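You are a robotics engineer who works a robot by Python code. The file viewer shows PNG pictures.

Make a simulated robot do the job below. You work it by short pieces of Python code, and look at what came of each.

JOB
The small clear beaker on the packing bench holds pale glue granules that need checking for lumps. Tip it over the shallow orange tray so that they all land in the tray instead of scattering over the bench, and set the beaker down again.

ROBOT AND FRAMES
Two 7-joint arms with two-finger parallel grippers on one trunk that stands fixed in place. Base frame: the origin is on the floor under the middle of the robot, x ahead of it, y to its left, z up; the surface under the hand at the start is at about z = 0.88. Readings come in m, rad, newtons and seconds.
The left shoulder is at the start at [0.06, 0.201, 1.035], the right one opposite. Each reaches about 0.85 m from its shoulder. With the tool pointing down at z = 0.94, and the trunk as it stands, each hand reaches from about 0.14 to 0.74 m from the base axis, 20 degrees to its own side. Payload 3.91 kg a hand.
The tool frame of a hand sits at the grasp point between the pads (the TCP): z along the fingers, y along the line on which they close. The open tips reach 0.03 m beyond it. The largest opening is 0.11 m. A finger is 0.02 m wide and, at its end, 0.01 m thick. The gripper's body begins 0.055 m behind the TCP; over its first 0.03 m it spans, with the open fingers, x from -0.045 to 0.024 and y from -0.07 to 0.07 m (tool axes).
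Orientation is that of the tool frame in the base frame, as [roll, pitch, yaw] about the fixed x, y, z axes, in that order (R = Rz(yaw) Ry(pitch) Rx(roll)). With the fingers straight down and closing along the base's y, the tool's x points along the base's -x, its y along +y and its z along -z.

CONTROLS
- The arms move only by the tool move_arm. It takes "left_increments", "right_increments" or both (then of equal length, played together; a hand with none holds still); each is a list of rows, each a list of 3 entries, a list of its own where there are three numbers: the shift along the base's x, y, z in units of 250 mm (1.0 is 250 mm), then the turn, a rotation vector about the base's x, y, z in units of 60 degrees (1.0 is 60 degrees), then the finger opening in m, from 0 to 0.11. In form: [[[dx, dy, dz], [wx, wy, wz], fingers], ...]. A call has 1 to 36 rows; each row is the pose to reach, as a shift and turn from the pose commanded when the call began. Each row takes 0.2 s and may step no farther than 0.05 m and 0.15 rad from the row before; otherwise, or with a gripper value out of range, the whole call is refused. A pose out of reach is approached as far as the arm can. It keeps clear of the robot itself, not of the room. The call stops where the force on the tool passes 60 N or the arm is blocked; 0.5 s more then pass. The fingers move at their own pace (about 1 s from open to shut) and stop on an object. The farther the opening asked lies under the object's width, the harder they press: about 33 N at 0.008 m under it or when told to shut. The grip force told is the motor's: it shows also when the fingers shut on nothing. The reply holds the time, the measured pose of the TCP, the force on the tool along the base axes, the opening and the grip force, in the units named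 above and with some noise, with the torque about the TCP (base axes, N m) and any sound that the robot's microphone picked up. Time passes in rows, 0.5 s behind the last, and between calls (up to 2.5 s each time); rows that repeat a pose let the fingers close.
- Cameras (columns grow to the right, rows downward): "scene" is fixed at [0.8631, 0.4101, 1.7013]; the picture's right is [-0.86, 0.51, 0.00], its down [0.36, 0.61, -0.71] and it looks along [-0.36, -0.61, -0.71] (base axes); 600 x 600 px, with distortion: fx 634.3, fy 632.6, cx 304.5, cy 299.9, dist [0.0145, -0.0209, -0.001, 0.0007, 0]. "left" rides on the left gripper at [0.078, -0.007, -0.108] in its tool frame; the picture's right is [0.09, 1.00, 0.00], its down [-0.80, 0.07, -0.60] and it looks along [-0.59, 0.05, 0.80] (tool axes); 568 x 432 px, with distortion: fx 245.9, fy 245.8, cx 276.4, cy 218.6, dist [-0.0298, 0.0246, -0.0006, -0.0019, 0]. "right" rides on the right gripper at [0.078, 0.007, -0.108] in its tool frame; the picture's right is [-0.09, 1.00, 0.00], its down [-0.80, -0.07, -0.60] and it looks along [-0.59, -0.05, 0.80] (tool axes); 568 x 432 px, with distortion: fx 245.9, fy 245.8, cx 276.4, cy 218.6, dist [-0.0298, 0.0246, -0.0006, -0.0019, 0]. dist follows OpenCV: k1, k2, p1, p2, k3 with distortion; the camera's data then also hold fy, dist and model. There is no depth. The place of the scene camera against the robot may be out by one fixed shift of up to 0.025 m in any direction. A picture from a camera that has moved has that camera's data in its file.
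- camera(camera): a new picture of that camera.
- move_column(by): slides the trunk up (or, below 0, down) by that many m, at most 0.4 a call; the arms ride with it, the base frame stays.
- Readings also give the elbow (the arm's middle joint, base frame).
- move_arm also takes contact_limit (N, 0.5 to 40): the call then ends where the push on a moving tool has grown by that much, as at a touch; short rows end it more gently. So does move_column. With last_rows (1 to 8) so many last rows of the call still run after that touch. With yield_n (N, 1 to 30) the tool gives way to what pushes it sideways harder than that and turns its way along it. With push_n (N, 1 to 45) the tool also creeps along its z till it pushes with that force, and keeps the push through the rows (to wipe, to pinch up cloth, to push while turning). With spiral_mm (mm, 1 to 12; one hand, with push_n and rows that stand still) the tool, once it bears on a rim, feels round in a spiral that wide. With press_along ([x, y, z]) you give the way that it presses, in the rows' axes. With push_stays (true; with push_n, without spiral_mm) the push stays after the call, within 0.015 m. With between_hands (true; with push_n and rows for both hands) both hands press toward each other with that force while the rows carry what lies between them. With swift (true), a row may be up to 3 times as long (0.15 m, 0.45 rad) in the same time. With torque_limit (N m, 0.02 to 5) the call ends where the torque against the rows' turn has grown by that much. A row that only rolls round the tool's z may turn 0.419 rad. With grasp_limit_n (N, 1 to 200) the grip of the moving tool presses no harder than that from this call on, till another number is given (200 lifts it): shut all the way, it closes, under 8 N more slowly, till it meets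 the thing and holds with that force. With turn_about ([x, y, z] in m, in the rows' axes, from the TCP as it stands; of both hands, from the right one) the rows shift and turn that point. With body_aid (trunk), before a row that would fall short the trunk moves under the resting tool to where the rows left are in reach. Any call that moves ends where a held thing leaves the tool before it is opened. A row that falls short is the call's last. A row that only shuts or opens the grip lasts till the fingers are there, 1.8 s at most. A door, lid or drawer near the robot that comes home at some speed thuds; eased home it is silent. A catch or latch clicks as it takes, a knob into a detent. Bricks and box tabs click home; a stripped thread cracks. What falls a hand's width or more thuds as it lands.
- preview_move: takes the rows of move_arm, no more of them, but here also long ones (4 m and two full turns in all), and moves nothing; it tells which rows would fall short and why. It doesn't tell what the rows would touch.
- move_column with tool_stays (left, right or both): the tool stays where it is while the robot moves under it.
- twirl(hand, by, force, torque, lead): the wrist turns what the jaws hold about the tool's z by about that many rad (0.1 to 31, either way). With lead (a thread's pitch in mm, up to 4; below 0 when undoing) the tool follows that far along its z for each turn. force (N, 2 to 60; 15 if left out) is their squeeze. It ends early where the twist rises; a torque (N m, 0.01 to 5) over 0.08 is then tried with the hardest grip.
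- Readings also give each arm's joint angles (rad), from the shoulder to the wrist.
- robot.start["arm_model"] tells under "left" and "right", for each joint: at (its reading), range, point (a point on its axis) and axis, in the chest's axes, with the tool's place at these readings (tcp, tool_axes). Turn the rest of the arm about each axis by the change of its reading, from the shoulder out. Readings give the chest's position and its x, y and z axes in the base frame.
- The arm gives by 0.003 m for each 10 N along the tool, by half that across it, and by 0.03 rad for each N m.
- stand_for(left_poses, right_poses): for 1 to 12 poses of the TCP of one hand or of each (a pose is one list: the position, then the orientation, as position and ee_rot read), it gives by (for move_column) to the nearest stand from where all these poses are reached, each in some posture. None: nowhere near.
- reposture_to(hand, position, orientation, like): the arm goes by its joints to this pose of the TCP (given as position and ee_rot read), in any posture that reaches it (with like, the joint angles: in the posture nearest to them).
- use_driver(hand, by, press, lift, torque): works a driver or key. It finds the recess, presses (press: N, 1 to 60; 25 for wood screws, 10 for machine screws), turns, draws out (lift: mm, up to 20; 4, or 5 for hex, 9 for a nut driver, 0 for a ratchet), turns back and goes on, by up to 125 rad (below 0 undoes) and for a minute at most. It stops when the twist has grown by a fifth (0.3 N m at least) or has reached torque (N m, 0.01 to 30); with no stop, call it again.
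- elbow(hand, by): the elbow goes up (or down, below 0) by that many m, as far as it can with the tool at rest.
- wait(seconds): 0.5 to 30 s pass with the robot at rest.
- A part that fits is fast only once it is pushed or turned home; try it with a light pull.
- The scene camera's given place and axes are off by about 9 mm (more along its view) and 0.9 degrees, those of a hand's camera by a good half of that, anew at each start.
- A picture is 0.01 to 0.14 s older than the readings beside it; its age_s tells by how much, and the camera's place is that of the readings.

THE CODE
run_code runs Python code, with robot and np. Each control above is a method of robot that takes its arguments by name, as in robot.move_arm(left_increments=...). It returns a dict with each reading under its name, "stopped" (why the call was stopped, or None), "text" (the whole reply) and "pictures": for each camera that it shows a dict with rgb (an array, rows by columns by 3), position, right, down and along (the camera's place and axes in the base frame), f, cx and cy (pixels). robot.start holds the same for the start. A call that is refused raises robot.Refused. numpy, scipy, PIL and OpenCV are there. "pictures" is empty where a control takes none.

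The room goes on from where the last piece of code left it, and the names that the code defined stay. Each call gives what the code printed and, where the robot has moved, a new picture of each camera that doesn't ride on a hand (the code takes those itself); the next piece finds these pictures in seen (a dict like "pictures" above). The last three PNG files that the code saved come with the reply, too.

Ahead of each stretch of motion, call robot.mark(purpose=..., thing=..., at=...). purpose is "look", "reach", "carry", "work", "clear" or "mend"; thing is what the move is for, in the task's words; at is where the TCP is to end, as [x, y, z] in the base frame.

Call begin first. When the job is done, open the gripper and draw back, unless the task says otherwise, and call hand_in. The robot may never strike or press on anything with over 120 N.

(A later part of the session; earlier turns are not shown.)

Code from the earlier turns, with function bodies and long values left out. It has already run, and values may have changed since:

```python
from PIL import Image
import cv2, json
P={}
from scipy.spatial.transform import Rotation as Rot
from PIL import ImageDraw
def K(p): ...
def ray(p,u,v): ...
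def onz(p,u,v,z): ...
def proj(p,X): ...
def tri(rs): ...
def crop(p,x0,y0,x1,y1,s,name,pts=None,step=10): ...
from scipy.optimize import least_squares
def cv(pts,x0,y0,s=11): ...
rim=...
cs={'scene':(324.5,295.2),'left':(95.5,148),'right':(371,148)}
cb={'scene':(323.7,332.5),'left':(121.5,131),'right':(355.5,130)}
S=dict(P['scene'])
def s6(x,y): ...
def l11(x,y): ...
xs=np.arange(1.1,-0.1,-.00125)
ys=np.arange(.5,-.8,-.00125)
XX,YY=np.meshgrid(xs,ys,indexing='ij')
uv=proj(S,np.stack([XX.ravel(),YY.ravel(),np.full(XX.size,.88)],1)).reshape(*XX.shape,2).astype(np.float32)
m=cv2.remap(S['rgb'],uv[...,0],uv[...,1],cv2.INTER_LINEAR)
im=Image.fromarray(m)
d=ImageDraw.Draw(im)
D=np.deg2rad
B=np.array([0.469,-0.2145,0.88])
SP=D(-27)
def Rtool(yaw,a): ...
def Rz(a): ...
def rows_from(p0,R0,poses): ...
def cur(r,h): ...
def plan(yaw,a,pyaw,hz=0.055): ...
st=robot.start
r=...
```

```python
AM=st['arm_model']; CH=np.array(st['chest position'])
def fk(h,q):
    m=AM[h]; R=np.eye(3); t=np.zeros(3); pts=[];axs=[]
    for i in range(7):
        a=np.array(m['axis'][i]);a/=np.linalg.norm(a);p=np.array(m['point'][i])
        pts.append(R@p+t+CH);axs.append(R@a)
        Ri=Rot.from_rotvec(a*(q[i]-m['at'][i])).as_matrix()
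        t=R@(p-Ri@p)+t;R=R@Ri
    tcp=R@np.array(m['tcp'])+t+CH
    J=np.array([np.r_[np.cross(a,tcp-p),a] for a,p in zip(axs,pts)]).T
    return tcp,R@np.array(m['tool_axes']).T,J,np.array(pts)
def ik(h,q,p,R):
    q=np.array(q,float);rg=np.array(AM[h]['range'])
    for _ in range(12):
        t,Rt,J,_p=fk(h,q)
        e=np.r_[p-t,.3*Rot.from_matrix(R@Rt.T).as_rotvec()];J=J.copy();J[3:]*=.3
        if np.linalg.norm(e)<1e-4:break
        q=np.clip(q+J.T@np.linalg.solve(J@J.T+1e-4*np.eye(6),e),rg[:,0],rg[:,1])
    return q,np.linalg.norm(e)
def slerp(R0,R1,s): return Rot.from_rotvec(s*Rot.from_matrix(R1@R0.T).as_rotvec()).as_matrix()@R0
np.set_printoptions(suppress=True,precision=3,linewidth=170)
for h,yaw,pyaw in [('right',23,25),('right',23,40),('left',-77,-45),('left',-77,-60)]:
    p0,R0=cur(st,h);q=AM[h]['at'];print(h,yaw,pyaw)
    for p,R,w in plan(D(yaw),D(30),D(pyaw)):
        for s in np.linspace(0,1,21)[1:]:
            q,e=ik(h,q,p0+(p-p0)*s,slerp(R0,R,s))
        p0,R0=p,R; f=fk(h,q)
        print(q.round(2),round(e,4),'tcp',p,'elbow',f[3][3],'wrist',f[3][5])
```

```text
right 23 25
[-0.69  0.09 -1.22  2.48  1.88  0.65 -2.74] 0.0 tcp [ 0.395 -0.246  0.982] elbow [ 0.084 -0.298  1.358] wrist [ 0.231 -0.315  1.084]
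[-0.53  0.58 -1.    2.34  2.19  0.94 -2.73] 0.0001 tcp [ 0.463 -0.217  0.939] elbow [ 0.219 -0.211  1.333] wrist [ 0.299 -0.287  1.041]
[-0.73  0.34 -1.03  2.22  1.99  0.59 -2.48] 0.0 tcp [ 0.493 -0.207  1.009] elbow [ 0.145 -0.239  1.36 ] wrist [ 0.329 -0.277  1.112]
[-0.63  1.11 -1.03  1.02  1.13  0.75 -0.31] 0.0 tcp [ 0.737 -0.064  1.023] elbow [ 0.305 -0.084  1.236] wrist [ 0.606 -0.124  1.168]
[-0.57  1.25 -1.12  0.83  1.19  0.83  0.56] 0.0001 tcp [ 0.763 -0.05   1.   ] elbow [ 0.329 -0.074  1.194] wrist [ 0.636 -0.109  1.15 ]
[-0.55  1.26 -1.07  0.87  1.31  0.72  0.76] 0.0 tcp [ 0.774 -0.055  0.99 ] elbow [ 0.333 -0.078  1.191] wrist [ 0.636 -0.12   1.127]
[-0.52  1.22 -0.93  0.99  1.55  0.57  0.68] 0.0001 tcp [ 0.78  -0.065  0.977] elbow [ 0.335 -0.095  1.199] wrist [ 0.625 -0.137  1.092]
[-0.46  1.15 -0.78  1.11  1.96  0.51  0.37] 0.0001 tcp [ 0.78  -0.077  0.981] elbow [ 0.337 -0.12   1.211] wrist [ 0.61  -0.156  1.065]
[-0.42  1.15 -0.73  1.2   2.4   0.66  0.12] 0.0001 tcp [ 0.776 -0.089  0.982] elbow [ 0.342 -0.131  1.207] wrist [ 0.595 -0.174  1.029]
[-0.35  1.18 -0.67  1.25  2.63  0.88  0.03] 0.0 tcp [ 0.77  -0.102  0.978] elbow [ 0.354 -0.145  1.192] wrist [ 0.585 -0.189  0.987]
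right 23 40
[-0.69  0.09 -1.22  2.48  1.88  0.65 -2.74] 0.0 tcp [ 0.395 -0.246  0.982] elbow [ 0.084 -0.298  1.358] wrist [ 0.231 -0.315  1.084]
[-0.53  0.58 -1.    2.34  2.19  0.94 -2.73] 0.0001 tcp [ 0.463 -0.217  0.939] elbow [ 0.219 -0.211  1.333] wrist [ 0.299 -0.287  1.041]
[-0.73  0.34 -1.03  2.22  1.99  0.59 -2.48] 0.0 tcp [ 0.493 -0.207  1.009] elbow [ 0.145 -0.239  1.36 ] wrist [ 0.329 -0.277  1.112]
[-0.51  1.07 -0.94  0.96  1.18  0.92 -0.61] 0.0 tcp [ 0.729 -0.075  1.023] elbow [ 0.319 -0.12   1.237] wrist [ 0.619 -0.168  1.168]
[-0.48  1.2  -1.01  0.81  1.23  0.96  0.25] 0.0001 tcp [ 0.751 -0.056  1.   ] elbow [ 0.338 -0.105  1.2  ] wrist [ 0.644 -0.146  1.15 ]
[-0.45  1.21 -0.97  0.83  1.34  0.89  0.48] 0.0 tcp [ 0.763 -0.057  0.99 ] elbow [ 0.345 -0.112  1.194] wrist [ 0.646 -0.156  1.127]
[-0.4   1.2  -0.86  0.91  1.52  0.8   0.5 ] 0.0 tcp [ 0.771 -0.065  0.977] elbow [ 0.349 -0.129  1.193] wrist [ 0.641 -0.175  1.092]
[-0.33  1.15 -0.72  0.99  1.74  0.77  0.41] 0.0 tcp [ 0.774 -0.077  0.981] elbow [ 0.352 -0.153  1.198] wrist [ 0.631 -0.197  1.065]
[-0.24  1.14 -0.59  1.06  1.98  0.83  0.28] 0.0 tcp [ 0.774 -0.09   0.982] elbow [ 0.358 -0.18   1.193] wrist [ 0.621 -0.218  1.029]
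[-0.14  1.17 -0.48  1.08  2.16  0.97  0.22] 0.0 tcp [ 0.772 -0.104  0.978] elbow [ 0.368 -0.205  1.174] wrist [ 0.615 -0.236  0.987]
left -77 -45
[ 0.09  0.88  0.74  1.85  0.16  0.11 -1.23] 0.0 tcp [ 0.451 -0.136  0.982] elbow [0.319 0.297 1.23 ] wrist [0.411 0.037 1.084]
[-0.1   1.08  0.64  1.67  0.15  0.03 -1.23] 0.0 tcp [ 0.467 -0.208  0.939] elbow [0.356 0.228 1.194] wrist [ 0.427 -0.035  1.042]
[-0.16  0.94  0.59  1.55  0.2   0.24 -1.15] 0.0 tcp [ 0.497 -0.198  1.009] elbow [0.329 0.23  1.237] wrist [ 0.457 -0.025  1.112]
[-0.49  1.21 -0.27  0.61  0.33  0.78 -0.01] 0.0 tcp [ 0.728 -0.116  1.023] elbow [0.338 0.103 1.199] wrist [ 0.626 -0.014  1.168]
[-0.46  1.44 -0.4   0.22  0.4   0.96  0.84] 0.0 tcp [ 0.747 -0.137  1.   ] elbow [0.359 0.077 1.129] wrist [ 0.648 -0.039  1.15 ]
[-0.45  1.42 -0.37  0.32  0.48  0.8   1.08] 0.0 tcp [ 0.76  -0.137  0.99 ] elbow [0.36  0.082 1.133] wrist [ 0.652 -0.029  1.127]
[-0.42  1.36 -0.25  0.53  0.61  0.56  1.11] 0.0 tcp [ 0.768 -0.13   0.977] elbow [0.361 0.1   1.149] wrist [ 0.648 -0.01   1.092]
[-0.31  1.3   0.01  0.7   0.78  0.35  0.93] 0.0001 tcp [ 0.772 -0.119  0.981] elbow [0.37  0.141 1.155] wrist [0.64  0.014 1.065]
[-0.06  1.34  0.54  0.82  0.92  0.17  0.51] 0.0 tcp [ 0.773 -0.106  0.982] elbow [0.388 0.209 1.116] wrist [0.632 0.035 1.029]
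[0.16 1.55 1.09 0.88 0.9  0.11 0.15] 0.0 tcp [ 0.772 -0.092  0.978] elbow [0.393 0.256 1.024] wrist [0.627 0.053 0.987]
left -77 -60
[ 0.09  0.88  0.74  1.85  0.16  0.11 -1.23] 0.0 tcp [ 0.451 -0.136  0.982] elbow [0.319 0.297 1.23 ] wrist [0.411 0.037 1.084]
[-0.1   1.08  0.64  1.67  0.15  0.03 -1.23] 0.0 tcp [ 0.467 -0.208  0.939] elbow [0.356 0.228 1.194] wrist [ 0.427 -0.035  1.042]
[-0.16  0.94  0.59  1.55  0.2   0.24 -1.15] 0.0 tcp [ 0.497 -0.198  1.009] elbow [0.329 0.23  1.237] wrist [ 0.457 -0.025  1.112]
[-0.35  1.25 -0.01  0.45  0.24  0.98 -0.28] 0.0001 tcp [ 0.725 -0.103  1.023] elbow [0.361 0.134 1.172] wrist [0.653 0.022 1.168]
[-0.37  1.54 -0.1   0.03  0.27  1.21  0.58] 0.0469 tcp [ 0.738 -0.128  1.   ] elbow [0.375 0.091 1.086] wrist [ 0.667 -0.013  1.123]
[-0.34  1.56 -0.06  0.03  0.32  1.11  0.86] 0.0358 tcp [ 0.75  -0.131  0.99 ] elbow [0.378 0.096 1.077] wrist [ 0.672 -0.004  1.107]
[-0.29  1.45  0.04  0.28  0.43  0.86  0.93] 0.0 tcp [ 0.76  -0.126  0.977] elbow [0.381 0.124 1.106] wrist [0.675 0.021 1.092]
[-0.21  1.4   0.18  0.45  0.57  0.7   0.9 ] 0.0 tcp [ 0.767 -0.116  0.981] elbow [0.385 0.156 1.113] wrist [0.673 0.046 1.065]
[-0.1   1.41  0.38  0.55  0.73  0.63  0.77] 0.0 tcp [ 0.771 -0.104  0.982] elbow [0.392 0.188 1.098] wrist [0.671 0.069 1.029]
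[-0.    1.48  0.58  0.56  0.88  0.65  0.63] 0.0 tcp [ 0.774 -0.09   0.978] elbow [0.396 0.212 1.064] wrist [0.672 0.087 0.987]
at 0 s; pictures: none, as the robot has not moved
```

```python
YAW=D(22);A=D(30)
Rg=Rtool(YAW,A); pg=B+[0,0,.053]-0.008*Rg[:,2]
ppre=pg-0.08*Rg[:,2]
def ease(n): 
    t=np.arange(1,n+1)/n; return t*t*(3-2*t)
p0,R0=cur(st,'right')
poses=[(p0+(ppre-p0)*s,slerp(R0,Rg,s),.11) for s in ease(16)]
pv=robot.preview_move(right_increments=rows_from(p0,R0,poses+plan(YAW,A,D(28))[1:]));print(pv['text'])
if 'every row is in reach' in pv['text']:
    robot.mark(purpose='reach',thing='small clear beaker',at=ppre.tolist())
    r=robot.move_arm(right_increments=rows_from(p0,R0,poses));print(r['text'])
    cp,cR=ppre,Rg
    c=robot.camera(camera='right');P1=c['pictures']['right']
    an=np.linspace(0,2*np.pi,40)
    def circ(c,rr,z): return np.stack([c[0]+rr*np.cos(an),c[1]+rr*np.sin(an),np.full_like(an,z)],1)
    crop(P1,0,0,568,432,2,'a.png',pts=proj(P1,np.r_[circ(B,.034,.972),circ(B,.033,.88)]),step=50)
```

```text
every row is in reach
time: 4.5
left_position: [0.367, 0.0919, 1.2815]
left_ee_rot: [3.14, -0.004, -3.141]
left_ft_force: [-0.2, 0.6, -0.9]
left_wrist_torque: [0.02, -0.02, 0.03]
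left_width: 0.1103
left_gripper_force: 0.2
left_joint angles: [-0.764, 0.281, -0.091, 1.089, -0.269, 1.983, 0.592]
left_elbow: [0.1303, 0.2534, 1.3606]
right_position: [0.3973, -0.2418, 0.9773]
right_ee_rot: [-3.137, 1.047, -2.762]
right_ft_force: [-0.7, 0.0, 0.0]
right_wrist_torque: [-0.02, 0.0, 0.0]
right_width: 0.11
right_gripper_force: 0.0
right_joint angles: [-0.726, 0.127, -1.236, 2.499, 1.97, 0.667, -2.784]
right_elbow: [0.0928, -0.2892, 1.3619]
right joints allow a turn about the tool's z of: [5.76, -0.349]
trunk travel left (down, up): [-0.478, 0.112]
chest position: [0.0008, -0.0004, 1.0349]
chest axes: [[1.0, 0.0, -0.0011], [0.0, 1.0, 0.0004], [0.0011, -0.0004, 1.0]]
at 4 s; pictures: scene, a.png
```

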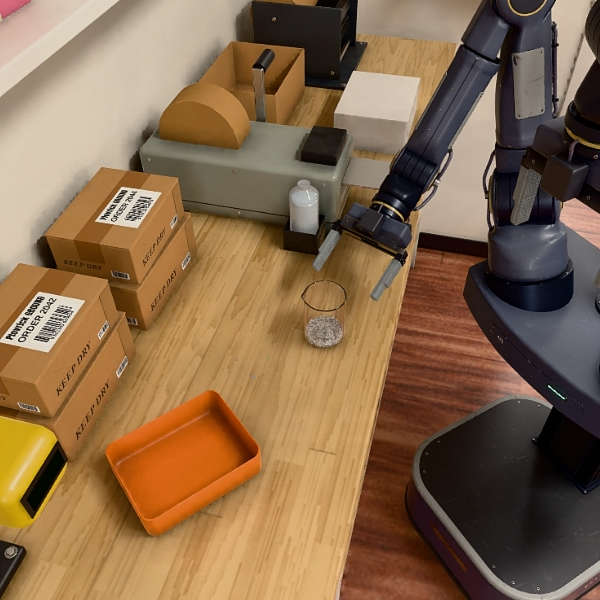

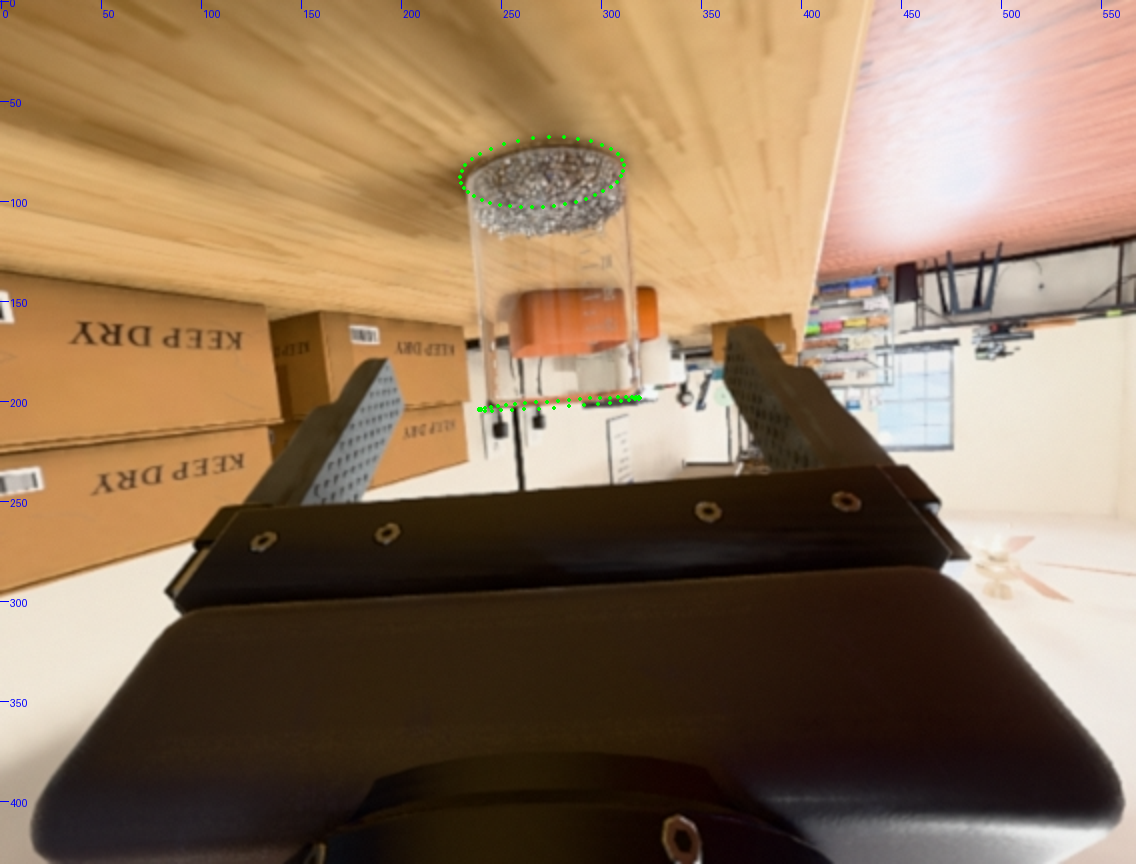

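```python
pm,Rm=cur(r,'right')
tips=np.array([[sx*.01,sy*.055,z] for sy in(-1,1) for sx in (-1,1) for z in (.03,0,-.03)])
tp=proj(P1,pm+tips@Rm.T);print(np.c_[tips,tp])
crop(P1,160,55,410,260,5,'a.png',pts=np.r_[tp,proj(P1,np.r_[circ(B,.032,.972),circ(B,.032,.88)])],step=10)
S1=dict(seen['scene']);S1['position']=S['position']
crop(S1,290,190,430,360,7,'b.png',pts=proj(S1,np.r_[pm+tips@Rm.T,circ(B,.034,.972),circ(B,.032,.88)]))
print(P1['position'])
```

```text
[[ -0.01   -0.055   0.03  197.34  208.522]
 [ -0.01   -0.055   0.    184.142 237.479]
 [ -0.01   -0.055  -0.03  165.669 278.109]
 [  0.01   -0.055   0.03  188.567 182.342]
 [  0.01   -0.055   0.    172.526 209.083]
 [  0.01   -0.055  -0.03  149.327 247.869]
 [ -0.01    0.055   0.03  361.412 196.16 ]
 [ -0.01    0.055   0.    376.411 224.013]
 [ -0.01    0.055  -0.03  397.633 263.624]
 [  0.01    0.055   0.03  365.174 168.137]
 [  0.01    0.055   0.    382.372 193.216]
 [  0.01    0.055  -0.03  407.594 230.191]]
[ 0.271 -0.285  0.964]
at 4 s; pictures: a.png, b.png
```

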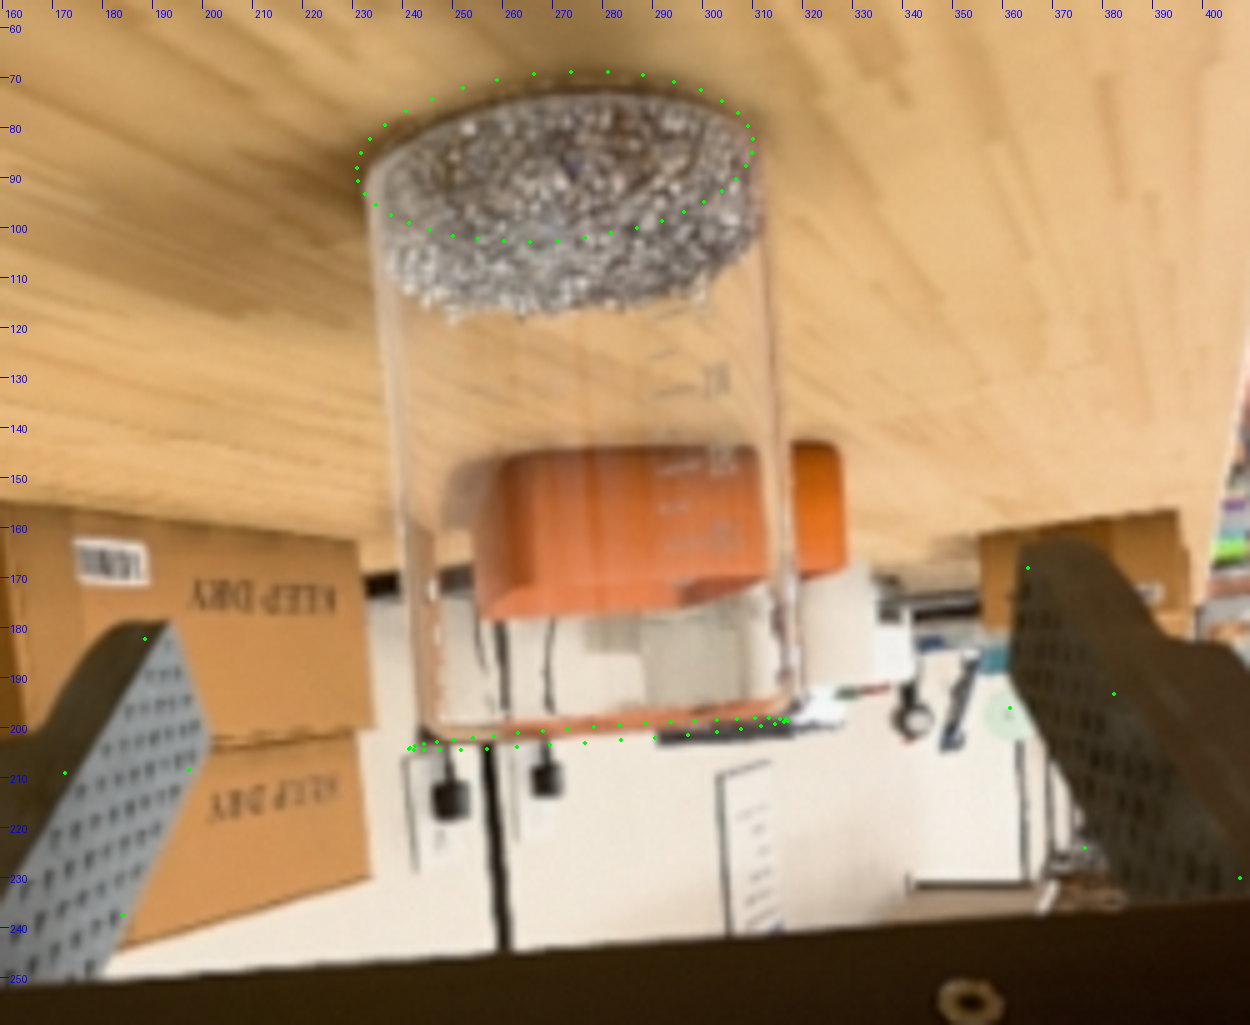

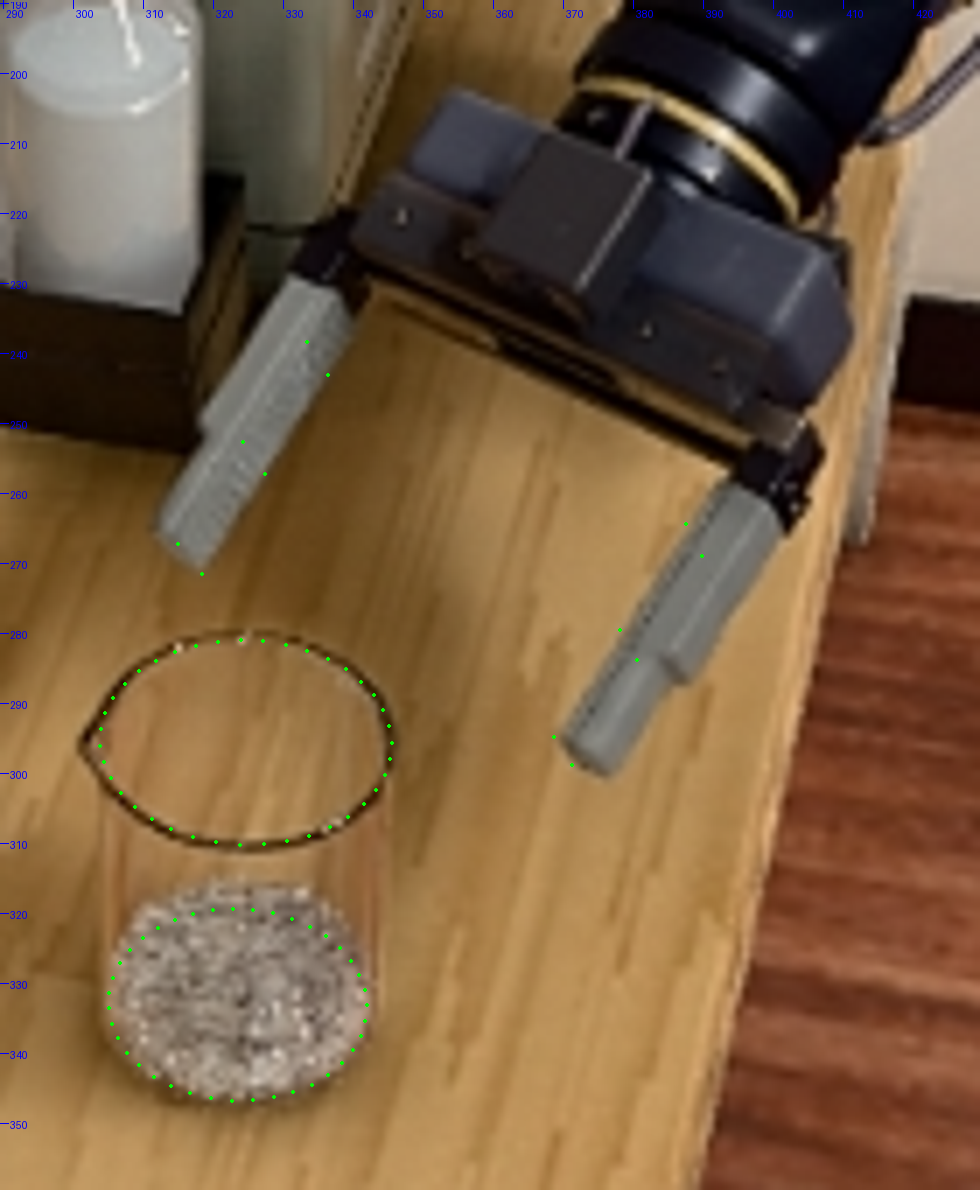

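```python
print(cp,pm)
pg=B+[0,0,.055]-0.007*Rg[:,2]+0.0005*Rg[:,1]
poses=[(cp+(pg-cp)*s,Rg,.11-.02*s) for s in ease(7)]+[(pg,Rg,.09),(pg,Rg,0.0)]
robot.mark(purpose='reach',thing='small clear beaker',at=pg.tolist())
r=robot.move_arm(right_increments=rows_from(cp,cR,poses),grasp_limit_n=16)
def show(r): print('\n'.join(l for l in r['text'].split('\n') if not l.startswith('left')),'\nstopped:',r['stopped'])
show(r);cp=pg;rg=r
P2=robot.camera(camera='right')['pictures']['right']
crop(P2,0,0,568,432,2,'a.png',pts=proj(P2,np.r_[circ(B,.034,.972),circ(B,.033,.88)]),step=50)
S2=dict(robot.camera(camera='scene')['pictures']['scene']);S2['position']=S['position']
crop(S2,260,220,400,370,7,'b.png',pts=proj(S2,np.r_[circ(B,.034,.972),circ(B,.032,.88)]))
```

```text
[ 0.398 -0.243  0.977] [ 0.397 -0.242  0.977]
time: 7.8
right_position: [0.4619, -0.217, 0.9392]
right_ee_rot: [3.141, 1.047, -2.756]
right_ft_force: [-0.1, -1.0, 0.4]
right_mean force: [0.06, -0.11, -0.09]
right_wrist_torque: [-0.05, 0.02, 0.01]
right_width: 0.0683
right_gripper_force: 16.5
right_joint angles: [-0.553, 0.574, -1.011, 2.358, 2.22, 0.935, -2.737]
right_elbow: [0.2162, -0.2076, 1.3328]
right joints allow a turn about the tool's z of: [6.283, -1.396]
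trunk travel left (down, up): [-0.478, 0.112]
chest position: [0.0013, -0.0002, 1.0348]
chest axes: [[1.0, 0.0, -0.0015], [0.0, 1.0, 0.0002], [0.0015, -0.0002, 1.0]] 
stopped: None
at 8 s; pictures: scene, a.png, b.png
```

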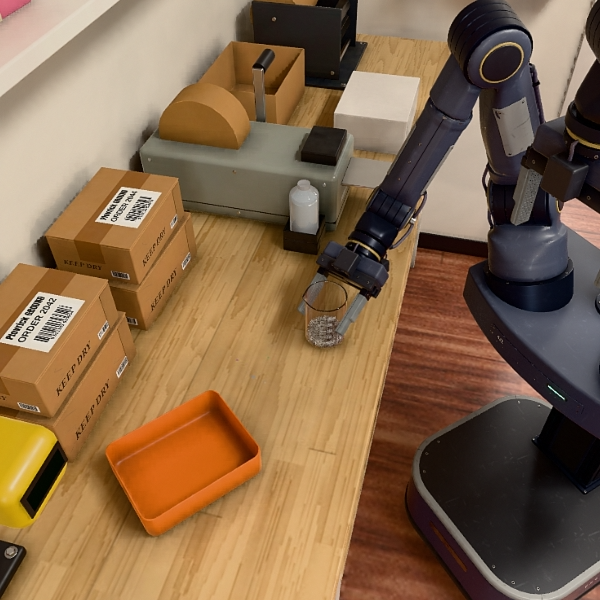

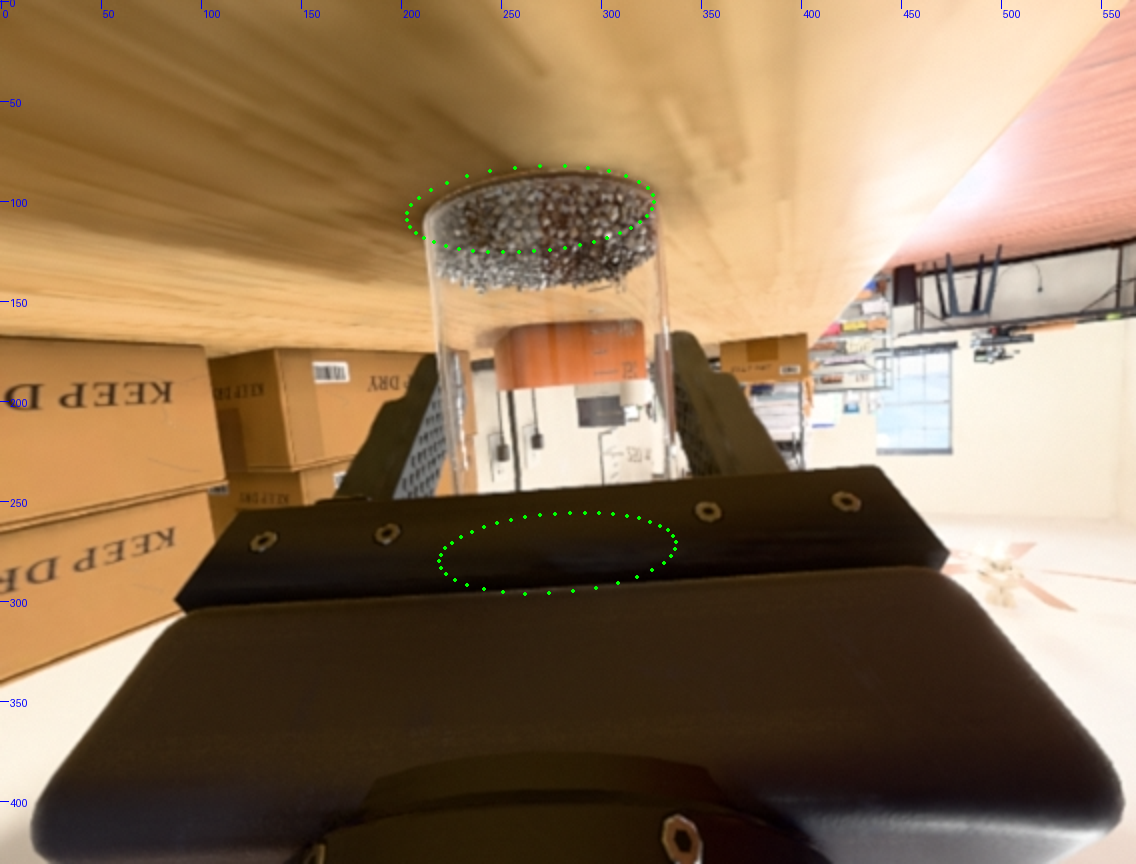

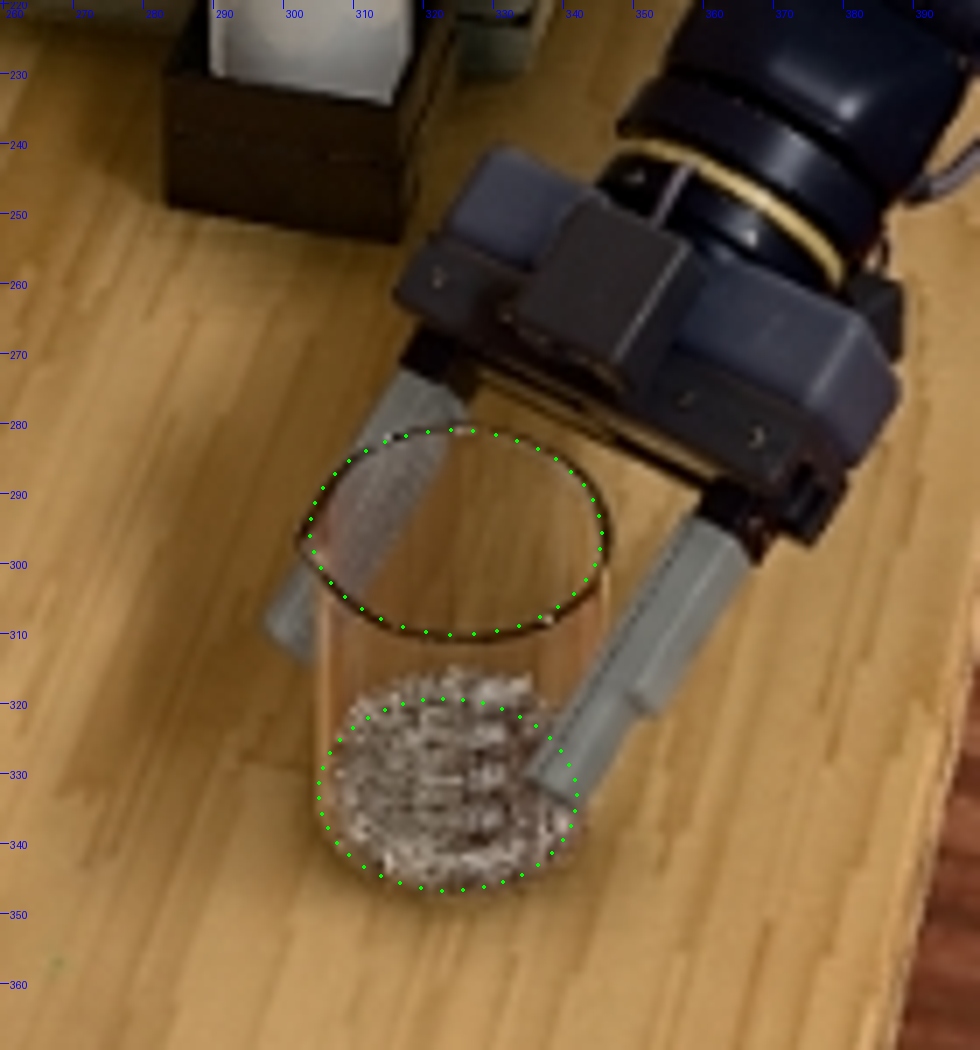

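```python
pgm,Rgm=cur(rg,'right'); B2=np.array([.468,-.2145,.88])
TC=np.array([.777,-.098]);TY=D(5.5);TH=np.array([.091,.070]);TZ=.922
def trayring(z,n=120,rc=.014):
    out=[]
    for k,(sx,sy) in enumerate([(1,1),(-1,1),(-1,-1),(1,-1)]):
        for a in np.linspace(k*np.pi/2,(k+1)*np.pi/2,6): out.append([sx*(TH[0]-rc)+rc*np.cos(a),sy*(TH[1]-rc)+rc*np.sin(a)])
    out=np.array(out+out[:1]);s=np.r_[0,np.cumsum(np.linalg.norm(np.diff(out,axis=0),axis=1))];t=np.linspace(0,s[-1],n)
    o=np.stack([np.interp(t,s,out[:,0]),np.interp(t,s,out[:,1]),np.zeros(n)],1)@Rz(TY).T
    return o+[*TC,z]
tr=np.r_[trayring(TZ),trayring(.88)]
ims=[]
crop(S2,95,378,275,548,5,'a.png',pts=proj(S2,tr))
crop(P2,230,145,340,210,9,'b.png',pts=proj(P2,tr))
crop(P['left'],150,205,240,280,9,'c.png',pts=proj(P['left'],tr))
# bodies in tool frame
beak=(np.vstack([circ(B2,.035,z) for z in np.linspace(.88,.972,24)])-pgm)@Rg
def box(x0,x1,y0,y1,z0,z1,d=.005):
    g=np.meshgrid(*[np.linspace(a,b,max(2,int((b-a)/d)+1)) for a,b in[(x0,x1),(y0,y1),(z0,z1)]]);return np.stack([q.ravel() for q in g],1)
fing=np.vstack([box(-.01,.01,.034,.045,0,.03),box(-.01,.01,-.045,-.034,0,.03),box(-.011,.011,.034,.05,-.055,.003),box(-.011,.011,-.05,-.034,-.055,.003)])
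body=np.vstack([box(-.024,.024,-.068,.068,-.10,-.055,.008),box(-.045,0,-.02,.02,-.10,-.055,.008),box(.06,.105,-.015,.03,-.135,-.098,.008),box(-.04,.04,-.04,.04,-.25,-.10,.01)])
from scipy.spatial import cKDTree
wall=cKDTree(np.vstack([trayring(z,300) for z in np.linspace(.88,TZ,15)]))
def clear(p,R):
    o=[]
    for b in (beak,fing,body):
        X=p+b@R.T;o.append(min(wall.query(X)[0].min(),X[:,2].min()-.884))
    return np.array(o)
sd=np.array([np.cos(SP),np.sin(SP),0]);lt=Rg.T@(B2+[0,0,.092]+.038*sd-pgm);axp=np.cross([0,0,1],sd);ut=Rg.T@[0,0,1.]
def Rpour(th,pyaw):
    R=Rot.from_rotvec(axp*D(th)).as_matrix()@Rg
    return Rz(D(pyaw)-np.arctan2(R[1,2],R[0,2]))@R
for th in [45,60,70,80,90,100,110,120,130,135]:
    R=Rpour(th,32);u=R@ut
    for z in np.arange(.9,1.05,.002):
        L=np.array([.778,-.094,z]);c=clear(L-R@lt,R)
        if c.min()>.010 and (L-R@lt+beak@R.T)[:40,2].min()>TZ+.005:break
    print(th,'lip z',round(z,3),c,'dir',np.degrees(np.arctan2(u[1],u[0])).round(),'tool pitch',np.degrees(np.arcsin(-R[2,2])).round(),L-R@lt)
```

```text
45 lip z 0.994 [0.01  0.05  0.075] dir -54.0 tool pitch 49.0 [ 0.743 -0.054  1.001]
60 lip z 0.972 [0.012 0.031 0.064] dir -71.0 tool pitch 48.0 [ 0.757 -0.049  0.992]
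70 lip z 0.956 [0.012 0.019 0.053] dir -81.0 tool pitch 45.0 [ 0.766 -0.05   0.985]
80 lip z 0.942 [0.011 0.011 0.04 ] dir -89.0 tool pitch 40.0 [ 0.772 -0.054  0.978]
90 lip z 0.936 [0.017 0.011 0.032] dir -95.0 tool pitch 35.0 [ 0.776 -0.061  0.978]
100 lip z 0.926 [0.019 0.011 0.021] dir -100.0 tool pitch 28.0 [ 0.777 -0.069  0.973]
110 lip z 0.92 [0.025 0.015 0.011] dir -103.0 tool pitch 21.0 [ 0.777 -0.077  0.971]
120 lip z 0.924 [0.039 0.026 0.011] dir -106.0 tool pitch 14.0 [ 0.775 -0.086  0.977]
130 lip z 0.93 [0.048 0.035 0.011] dir -107.0 tool pitch 7.0 [ 0.773 -0.095  0.983]
135 lip z 0.932 [0.05  0.035 0.01 ] dir -107.0 tool pitch 3.0 [ 0.771 -0.099  0.985]
at 8 s; pictures: a.png, b.png, c.png
```

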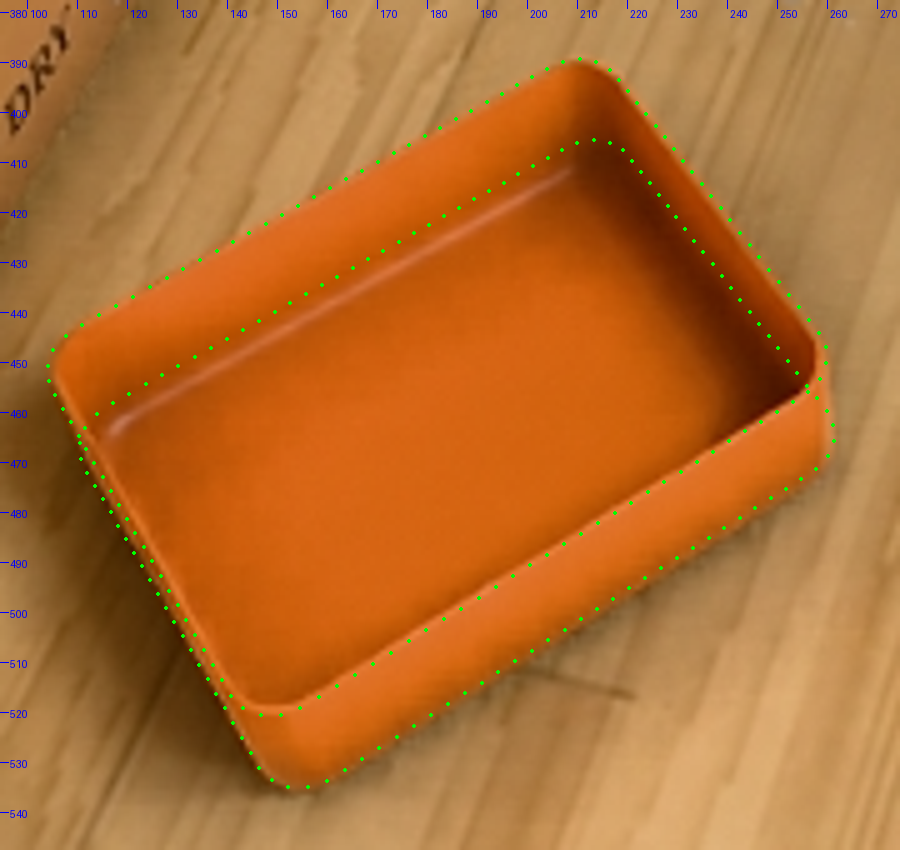

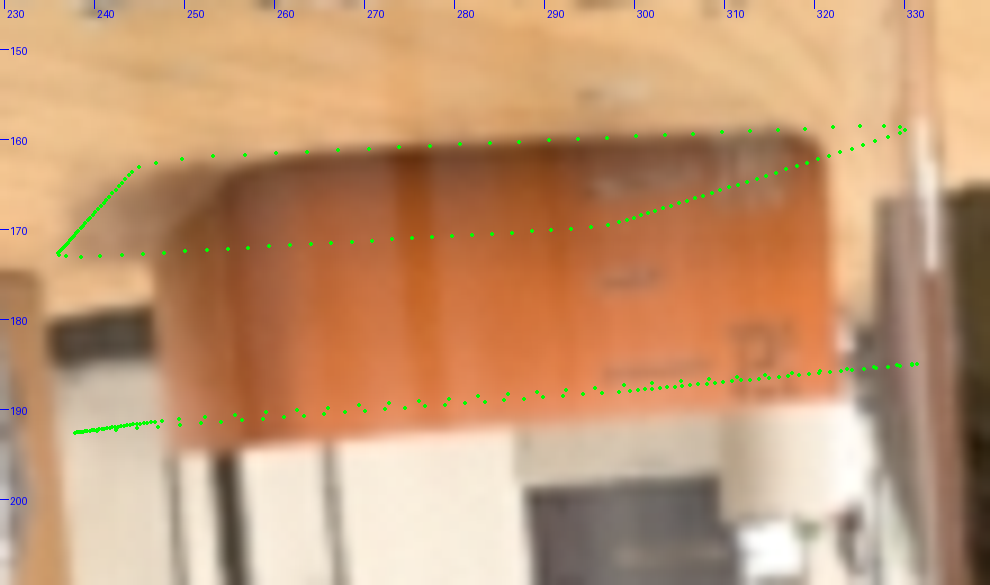

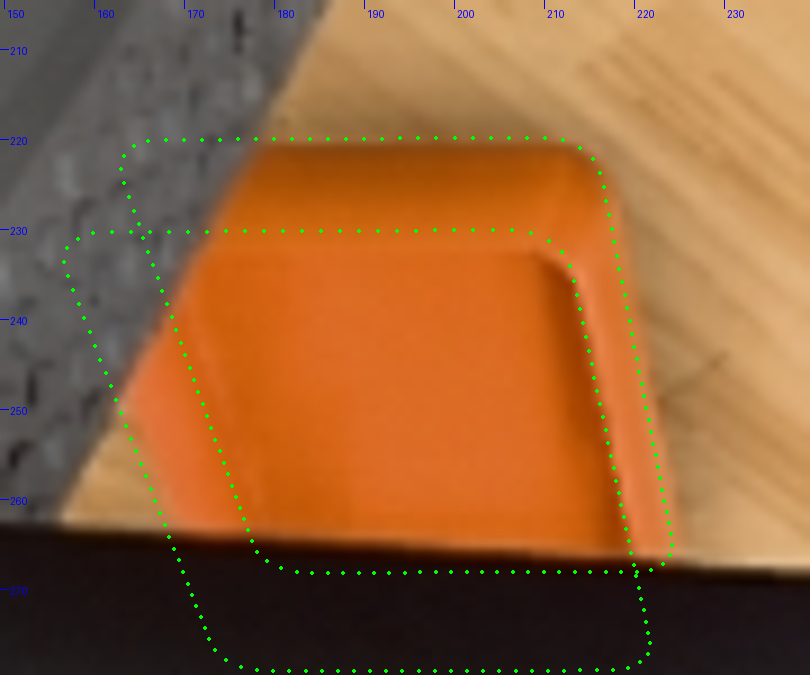

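```python
TZ=.926;TC=np.array([.779,-.097])
wall=cKDTree(np.vstack([trayring(z,300) for z in np.linspace(.88,TZ,15)]));tr=np.r_[trayring(TZ),trayring(.88)]
from scipy.interpolate import PchipInterpolator as PC
lipz=PC([60,70,80,90,100,110,120,130,135],[.982,.965,.950,.941,.932,.928,.930,.935,.938])
def pour(th):
    R=Rpour(th,32);L=np.array([.780,-.089,float(lipz(th))]);return L-R@lt,R,0.0
pe,Re,_=pour(62)
def bez(ps,s):
    ps=[np.array(p,float) for p in ps]
    while len(ps)>1: ps=[a+(b-a)*s for a,b in zip(ps,ps[1:])]
    return ps[0]
def sm(t): t=np.clip(t,0,1);return t*t*(3-2*t)
N=24;poses=[]
for t in np.arange(1,N+1)/N:
    k=sm((t-.3)/.7)
    poses.append((bez([cp,cp+[0,0,.11],pe+[-.10,-.05,.05],pe],sm(t)),Rpour(62*k,22+10*k),0.0))
def steps(p,R,poses):
    a=[];
    for q,Q,w in poses: a.append((np.linalg.norm(q-p),Rot.from_matrix(Q@R.T).magnitude()));p,R=q,Q
    return np.max(a,0)
print(steps(cp,cR,poses))
for p,R,w in poses: print(p,clear(p,R))
for th in range(62,136,6): print(th,clear(*pour(th)[:2]))
pv=robot.preview_move(right_increments=rows_from(cp,cR,poses+[pour(t) for t in range(70,136,8)]));print(pv['text'])
if 'every row is in reach' in pv['text'] and min(clear(p,R).min() for p,R,w in poses[5:])>.012:
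    robot.mark(purpose='carry',thing='small clear beaker to over the shallow orange tray',at=pe.tolist())
    r=robot.move_arm(right_increments=rows_from(cp,cR,poses));show(r);cp,cR=pe,Re
    def look(r):
        pm,Rm=cur(r,'right')
        Pn=robot.camera(camera='right')['pictures']['right']
        Sn=dict(robot.camera(camera='scene')['pictures']['scene']);Sn['position']=S['position']
        bk=pm+np.r_[beak[:40],beak[-40:],[lt]]@Rm.T
        crop(Pn,0,0,568,432,2,'a.png',pts=proj(Pn,np.r_[bk,trayring(TZ)]),step=50)
        crop(Sn,80,320,290,550,5,'b.png',pts=proj(Sn,bk[-41:]))
        return Pn,Sn
    P3,S3=look(r)
```

```text
[0.028 0.128]
[ 0.463 -0.216  0.94 ] [-0.003  0.033  0.014]
[ 0.463 -0.216  0.945] [0.002 0.037 0.019]
[ 0.464 -0.216  0.952] [0.009 0.044 0.026]
[ 0.466 -0.214  0.961] [0.018 0.054 0.035]
[ 0.47  -0.212  0.972] [0.028 0.064 0.046]
[ 0.477 -0.208  0.982] [0.039 0.075 0.056]
[ 0.486 -0.202  0.993] [0.05  0.085 0.067]
[ 0.498 -0.195  1.003] [0.06  0.095 0.078]
[ 0.513 -0.186  1.012] [0.068 0.103 0.089]
[ 0.531 -0.175  1.02 ] [0.074 0.108 0.1  ]
[ 0.552 -0.162  1.026] [0.077 0.111 0.111]
[ 0.575 -0.149  1.029] [0.079 0.112 0.121]
[ 0.598 -0.135  1.032] [0.077 0.099 0.131]
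[ 0.622 -0.121  1.032] [0.059 0.083 0.139]
[ 0.646 -0.107  1.03 ] [0.043 0.069 0.144]
[ 0.669 -0.094  1.028] [0.032 0.057 0.128]
[ 0.689 -0.082  1.024] [0.028 0.05  0.115]
[ 0.708 -0.072  1.02 ] [0.027 0.048 0.103]
[ 0.724 -0.063  1.015] [0.023 0.05  0.092]
[ 0.737 -0.056  1.011] [0.018 0.05  0.083]
[ 0.748 -0.051  1.007] [0.017 0.041 0.076]
[ 0.755 -0.047  1.003] [0.018 0.035 0.071]
[ 0.759 -0.045  1.001] [0.019 0.03  0.068]
[ 0.761 -0.044  1.   ] [0.019 0.029 0.067]
62 [0.019 0.029 0.067]
68 [0.019 0.021 0.061]
74 [0.017 0.015 0.053]
80 [0.016 0.011 0.044]
86 [0.017 0.01  0.037]
92 [0.018 0.01  0.031]
98 [0.019 0.01  0.024]
104 [0.022 0.012 0.019]
110 [0.027 0.015 0.015]
116 [0.034 0.021 0.013]
122 [0.041 0.026 0.012]
128 [0.048 0.032 0.012]
134 [0.054 0.037 0.012]
every row is in reach
time: 13.7
right_position: [0.7613, -0.0445, 1.0009]
right_ee_rot: [2.41, 0.124, 2.255]
right_ft_force: [-0.6, 0.2, -1.2]
right_wrist_torque: [-0.03, 0.01, -0.01]
right_width: 0.068
right_gripper_force: 15.9
right_joint angles: [-0.543, 1.225, -1.056, 0.808, 1.173, 0.876, 0.499]
right_elbow: [0.3334, -0.0873, 1.1963]
right joints allow a turn about the tool's z of: [2.443, -3.665]
trunk travel left (down, up): [-0.478, 0.112]
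chest position: [0.0021, -0.0006, 1.0346]
chest axes: [[1.0, 0.0, -0.0023], [0.0, 1.0, -0.0003], [0.0023, 0.0003, 1.0]] 
stopped: None
at 14 s; pictures: scene, a.png, b.png
```

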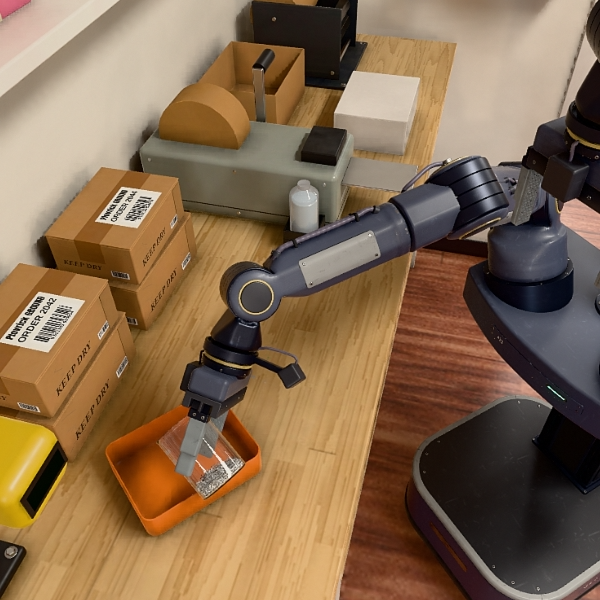

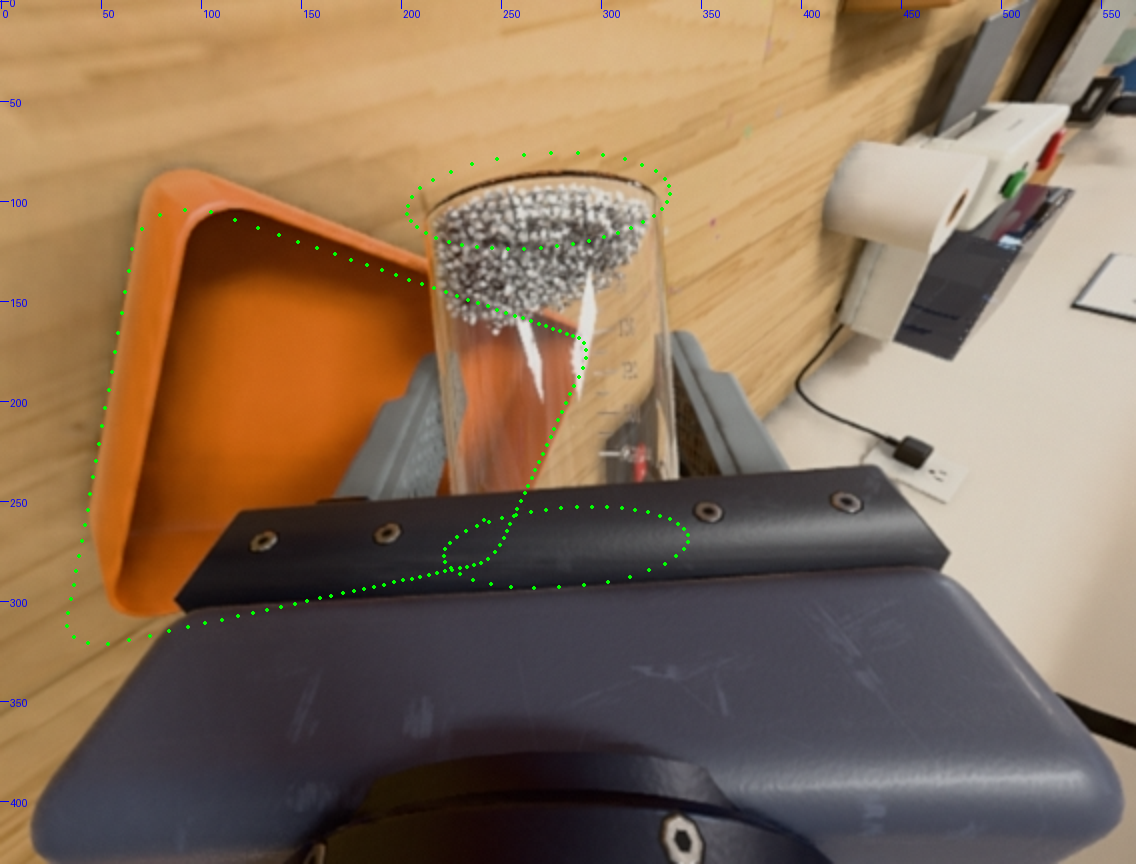

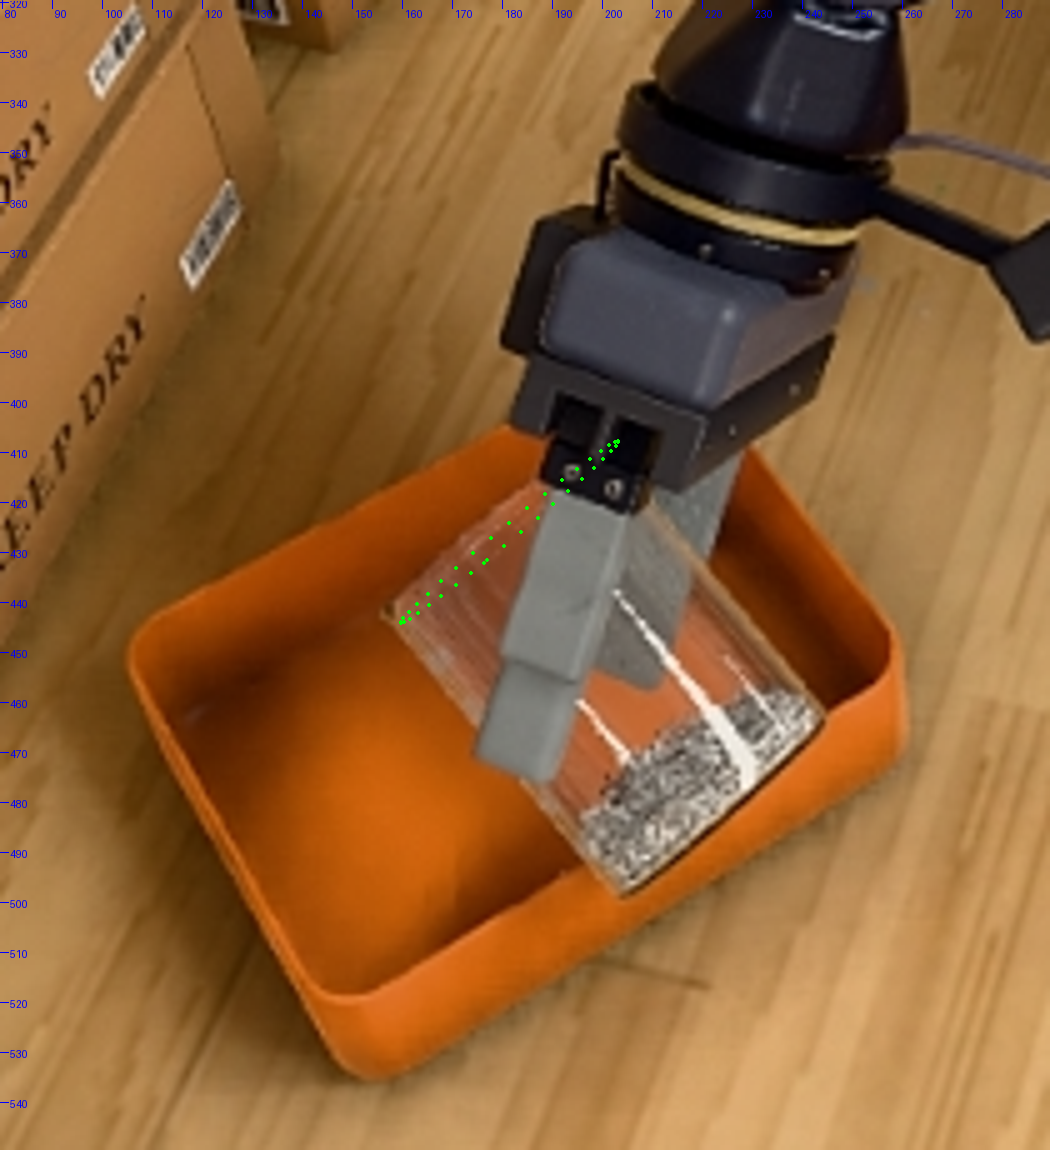

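```python
def pour(th):
    R=Rpour(th,32);L=np.array([.783,-.088,float(lipz(th))]);return L-R@lt,R,0.0
thp=PC([0,2,9,14,33,36],[62,66,90,100,128,130])
poses=[pour(float(thp(i))) for i in range(1,37)]
print(steps(cp,cR,poses),np.min([clear(p,R) for p,R,w in poses],0))
robot.mark(purpose='work',thing='tip the glue granules from the beaker into the shallow orange tray',at=poses[-1][0].tolist())
r=robot.move_arm(right_increments=rows_from(cp,cR,poses),contact_limit=10);show(r)
if r['stopped'] is None: cp,cR=poses[-1][:2]
P4,S4=look(r)
```

```text
[0.005 0.086] [0.016 0.01  0.012]
time: 21.9
right_position: [0.7759, -0.0898, 0.9899]
right_ee_rot: [1.769, -0.941, 1.968]
right_ft_force: [0.2, 0.0, -1.9]
right_wrist_torque: [-0.04, -0.01, 0.0]
right_width: 0.0679
right_gripper_force: 15.4
right_joint angles: [-0.291, 1.124, -0.581, 1.175, 2.321, 0.806, 0.141]
right_elbow: [0.3531, -0.1674, 1.1999]
right joints allow a turn about the tool's z of: [4.712, -3.665]
trunk travel left (down, up): [-0.478, 0.112]
chest position: [0.0021, -0.0009, 1.0342]
chest axes: [[1.0, 0.0, -0.0023], [0.0, 1.0, 0.0], [0.0023, 0.0, 1.0]] 
stopped: None
at 22 s; pictures: scene, a.png, b.png
```

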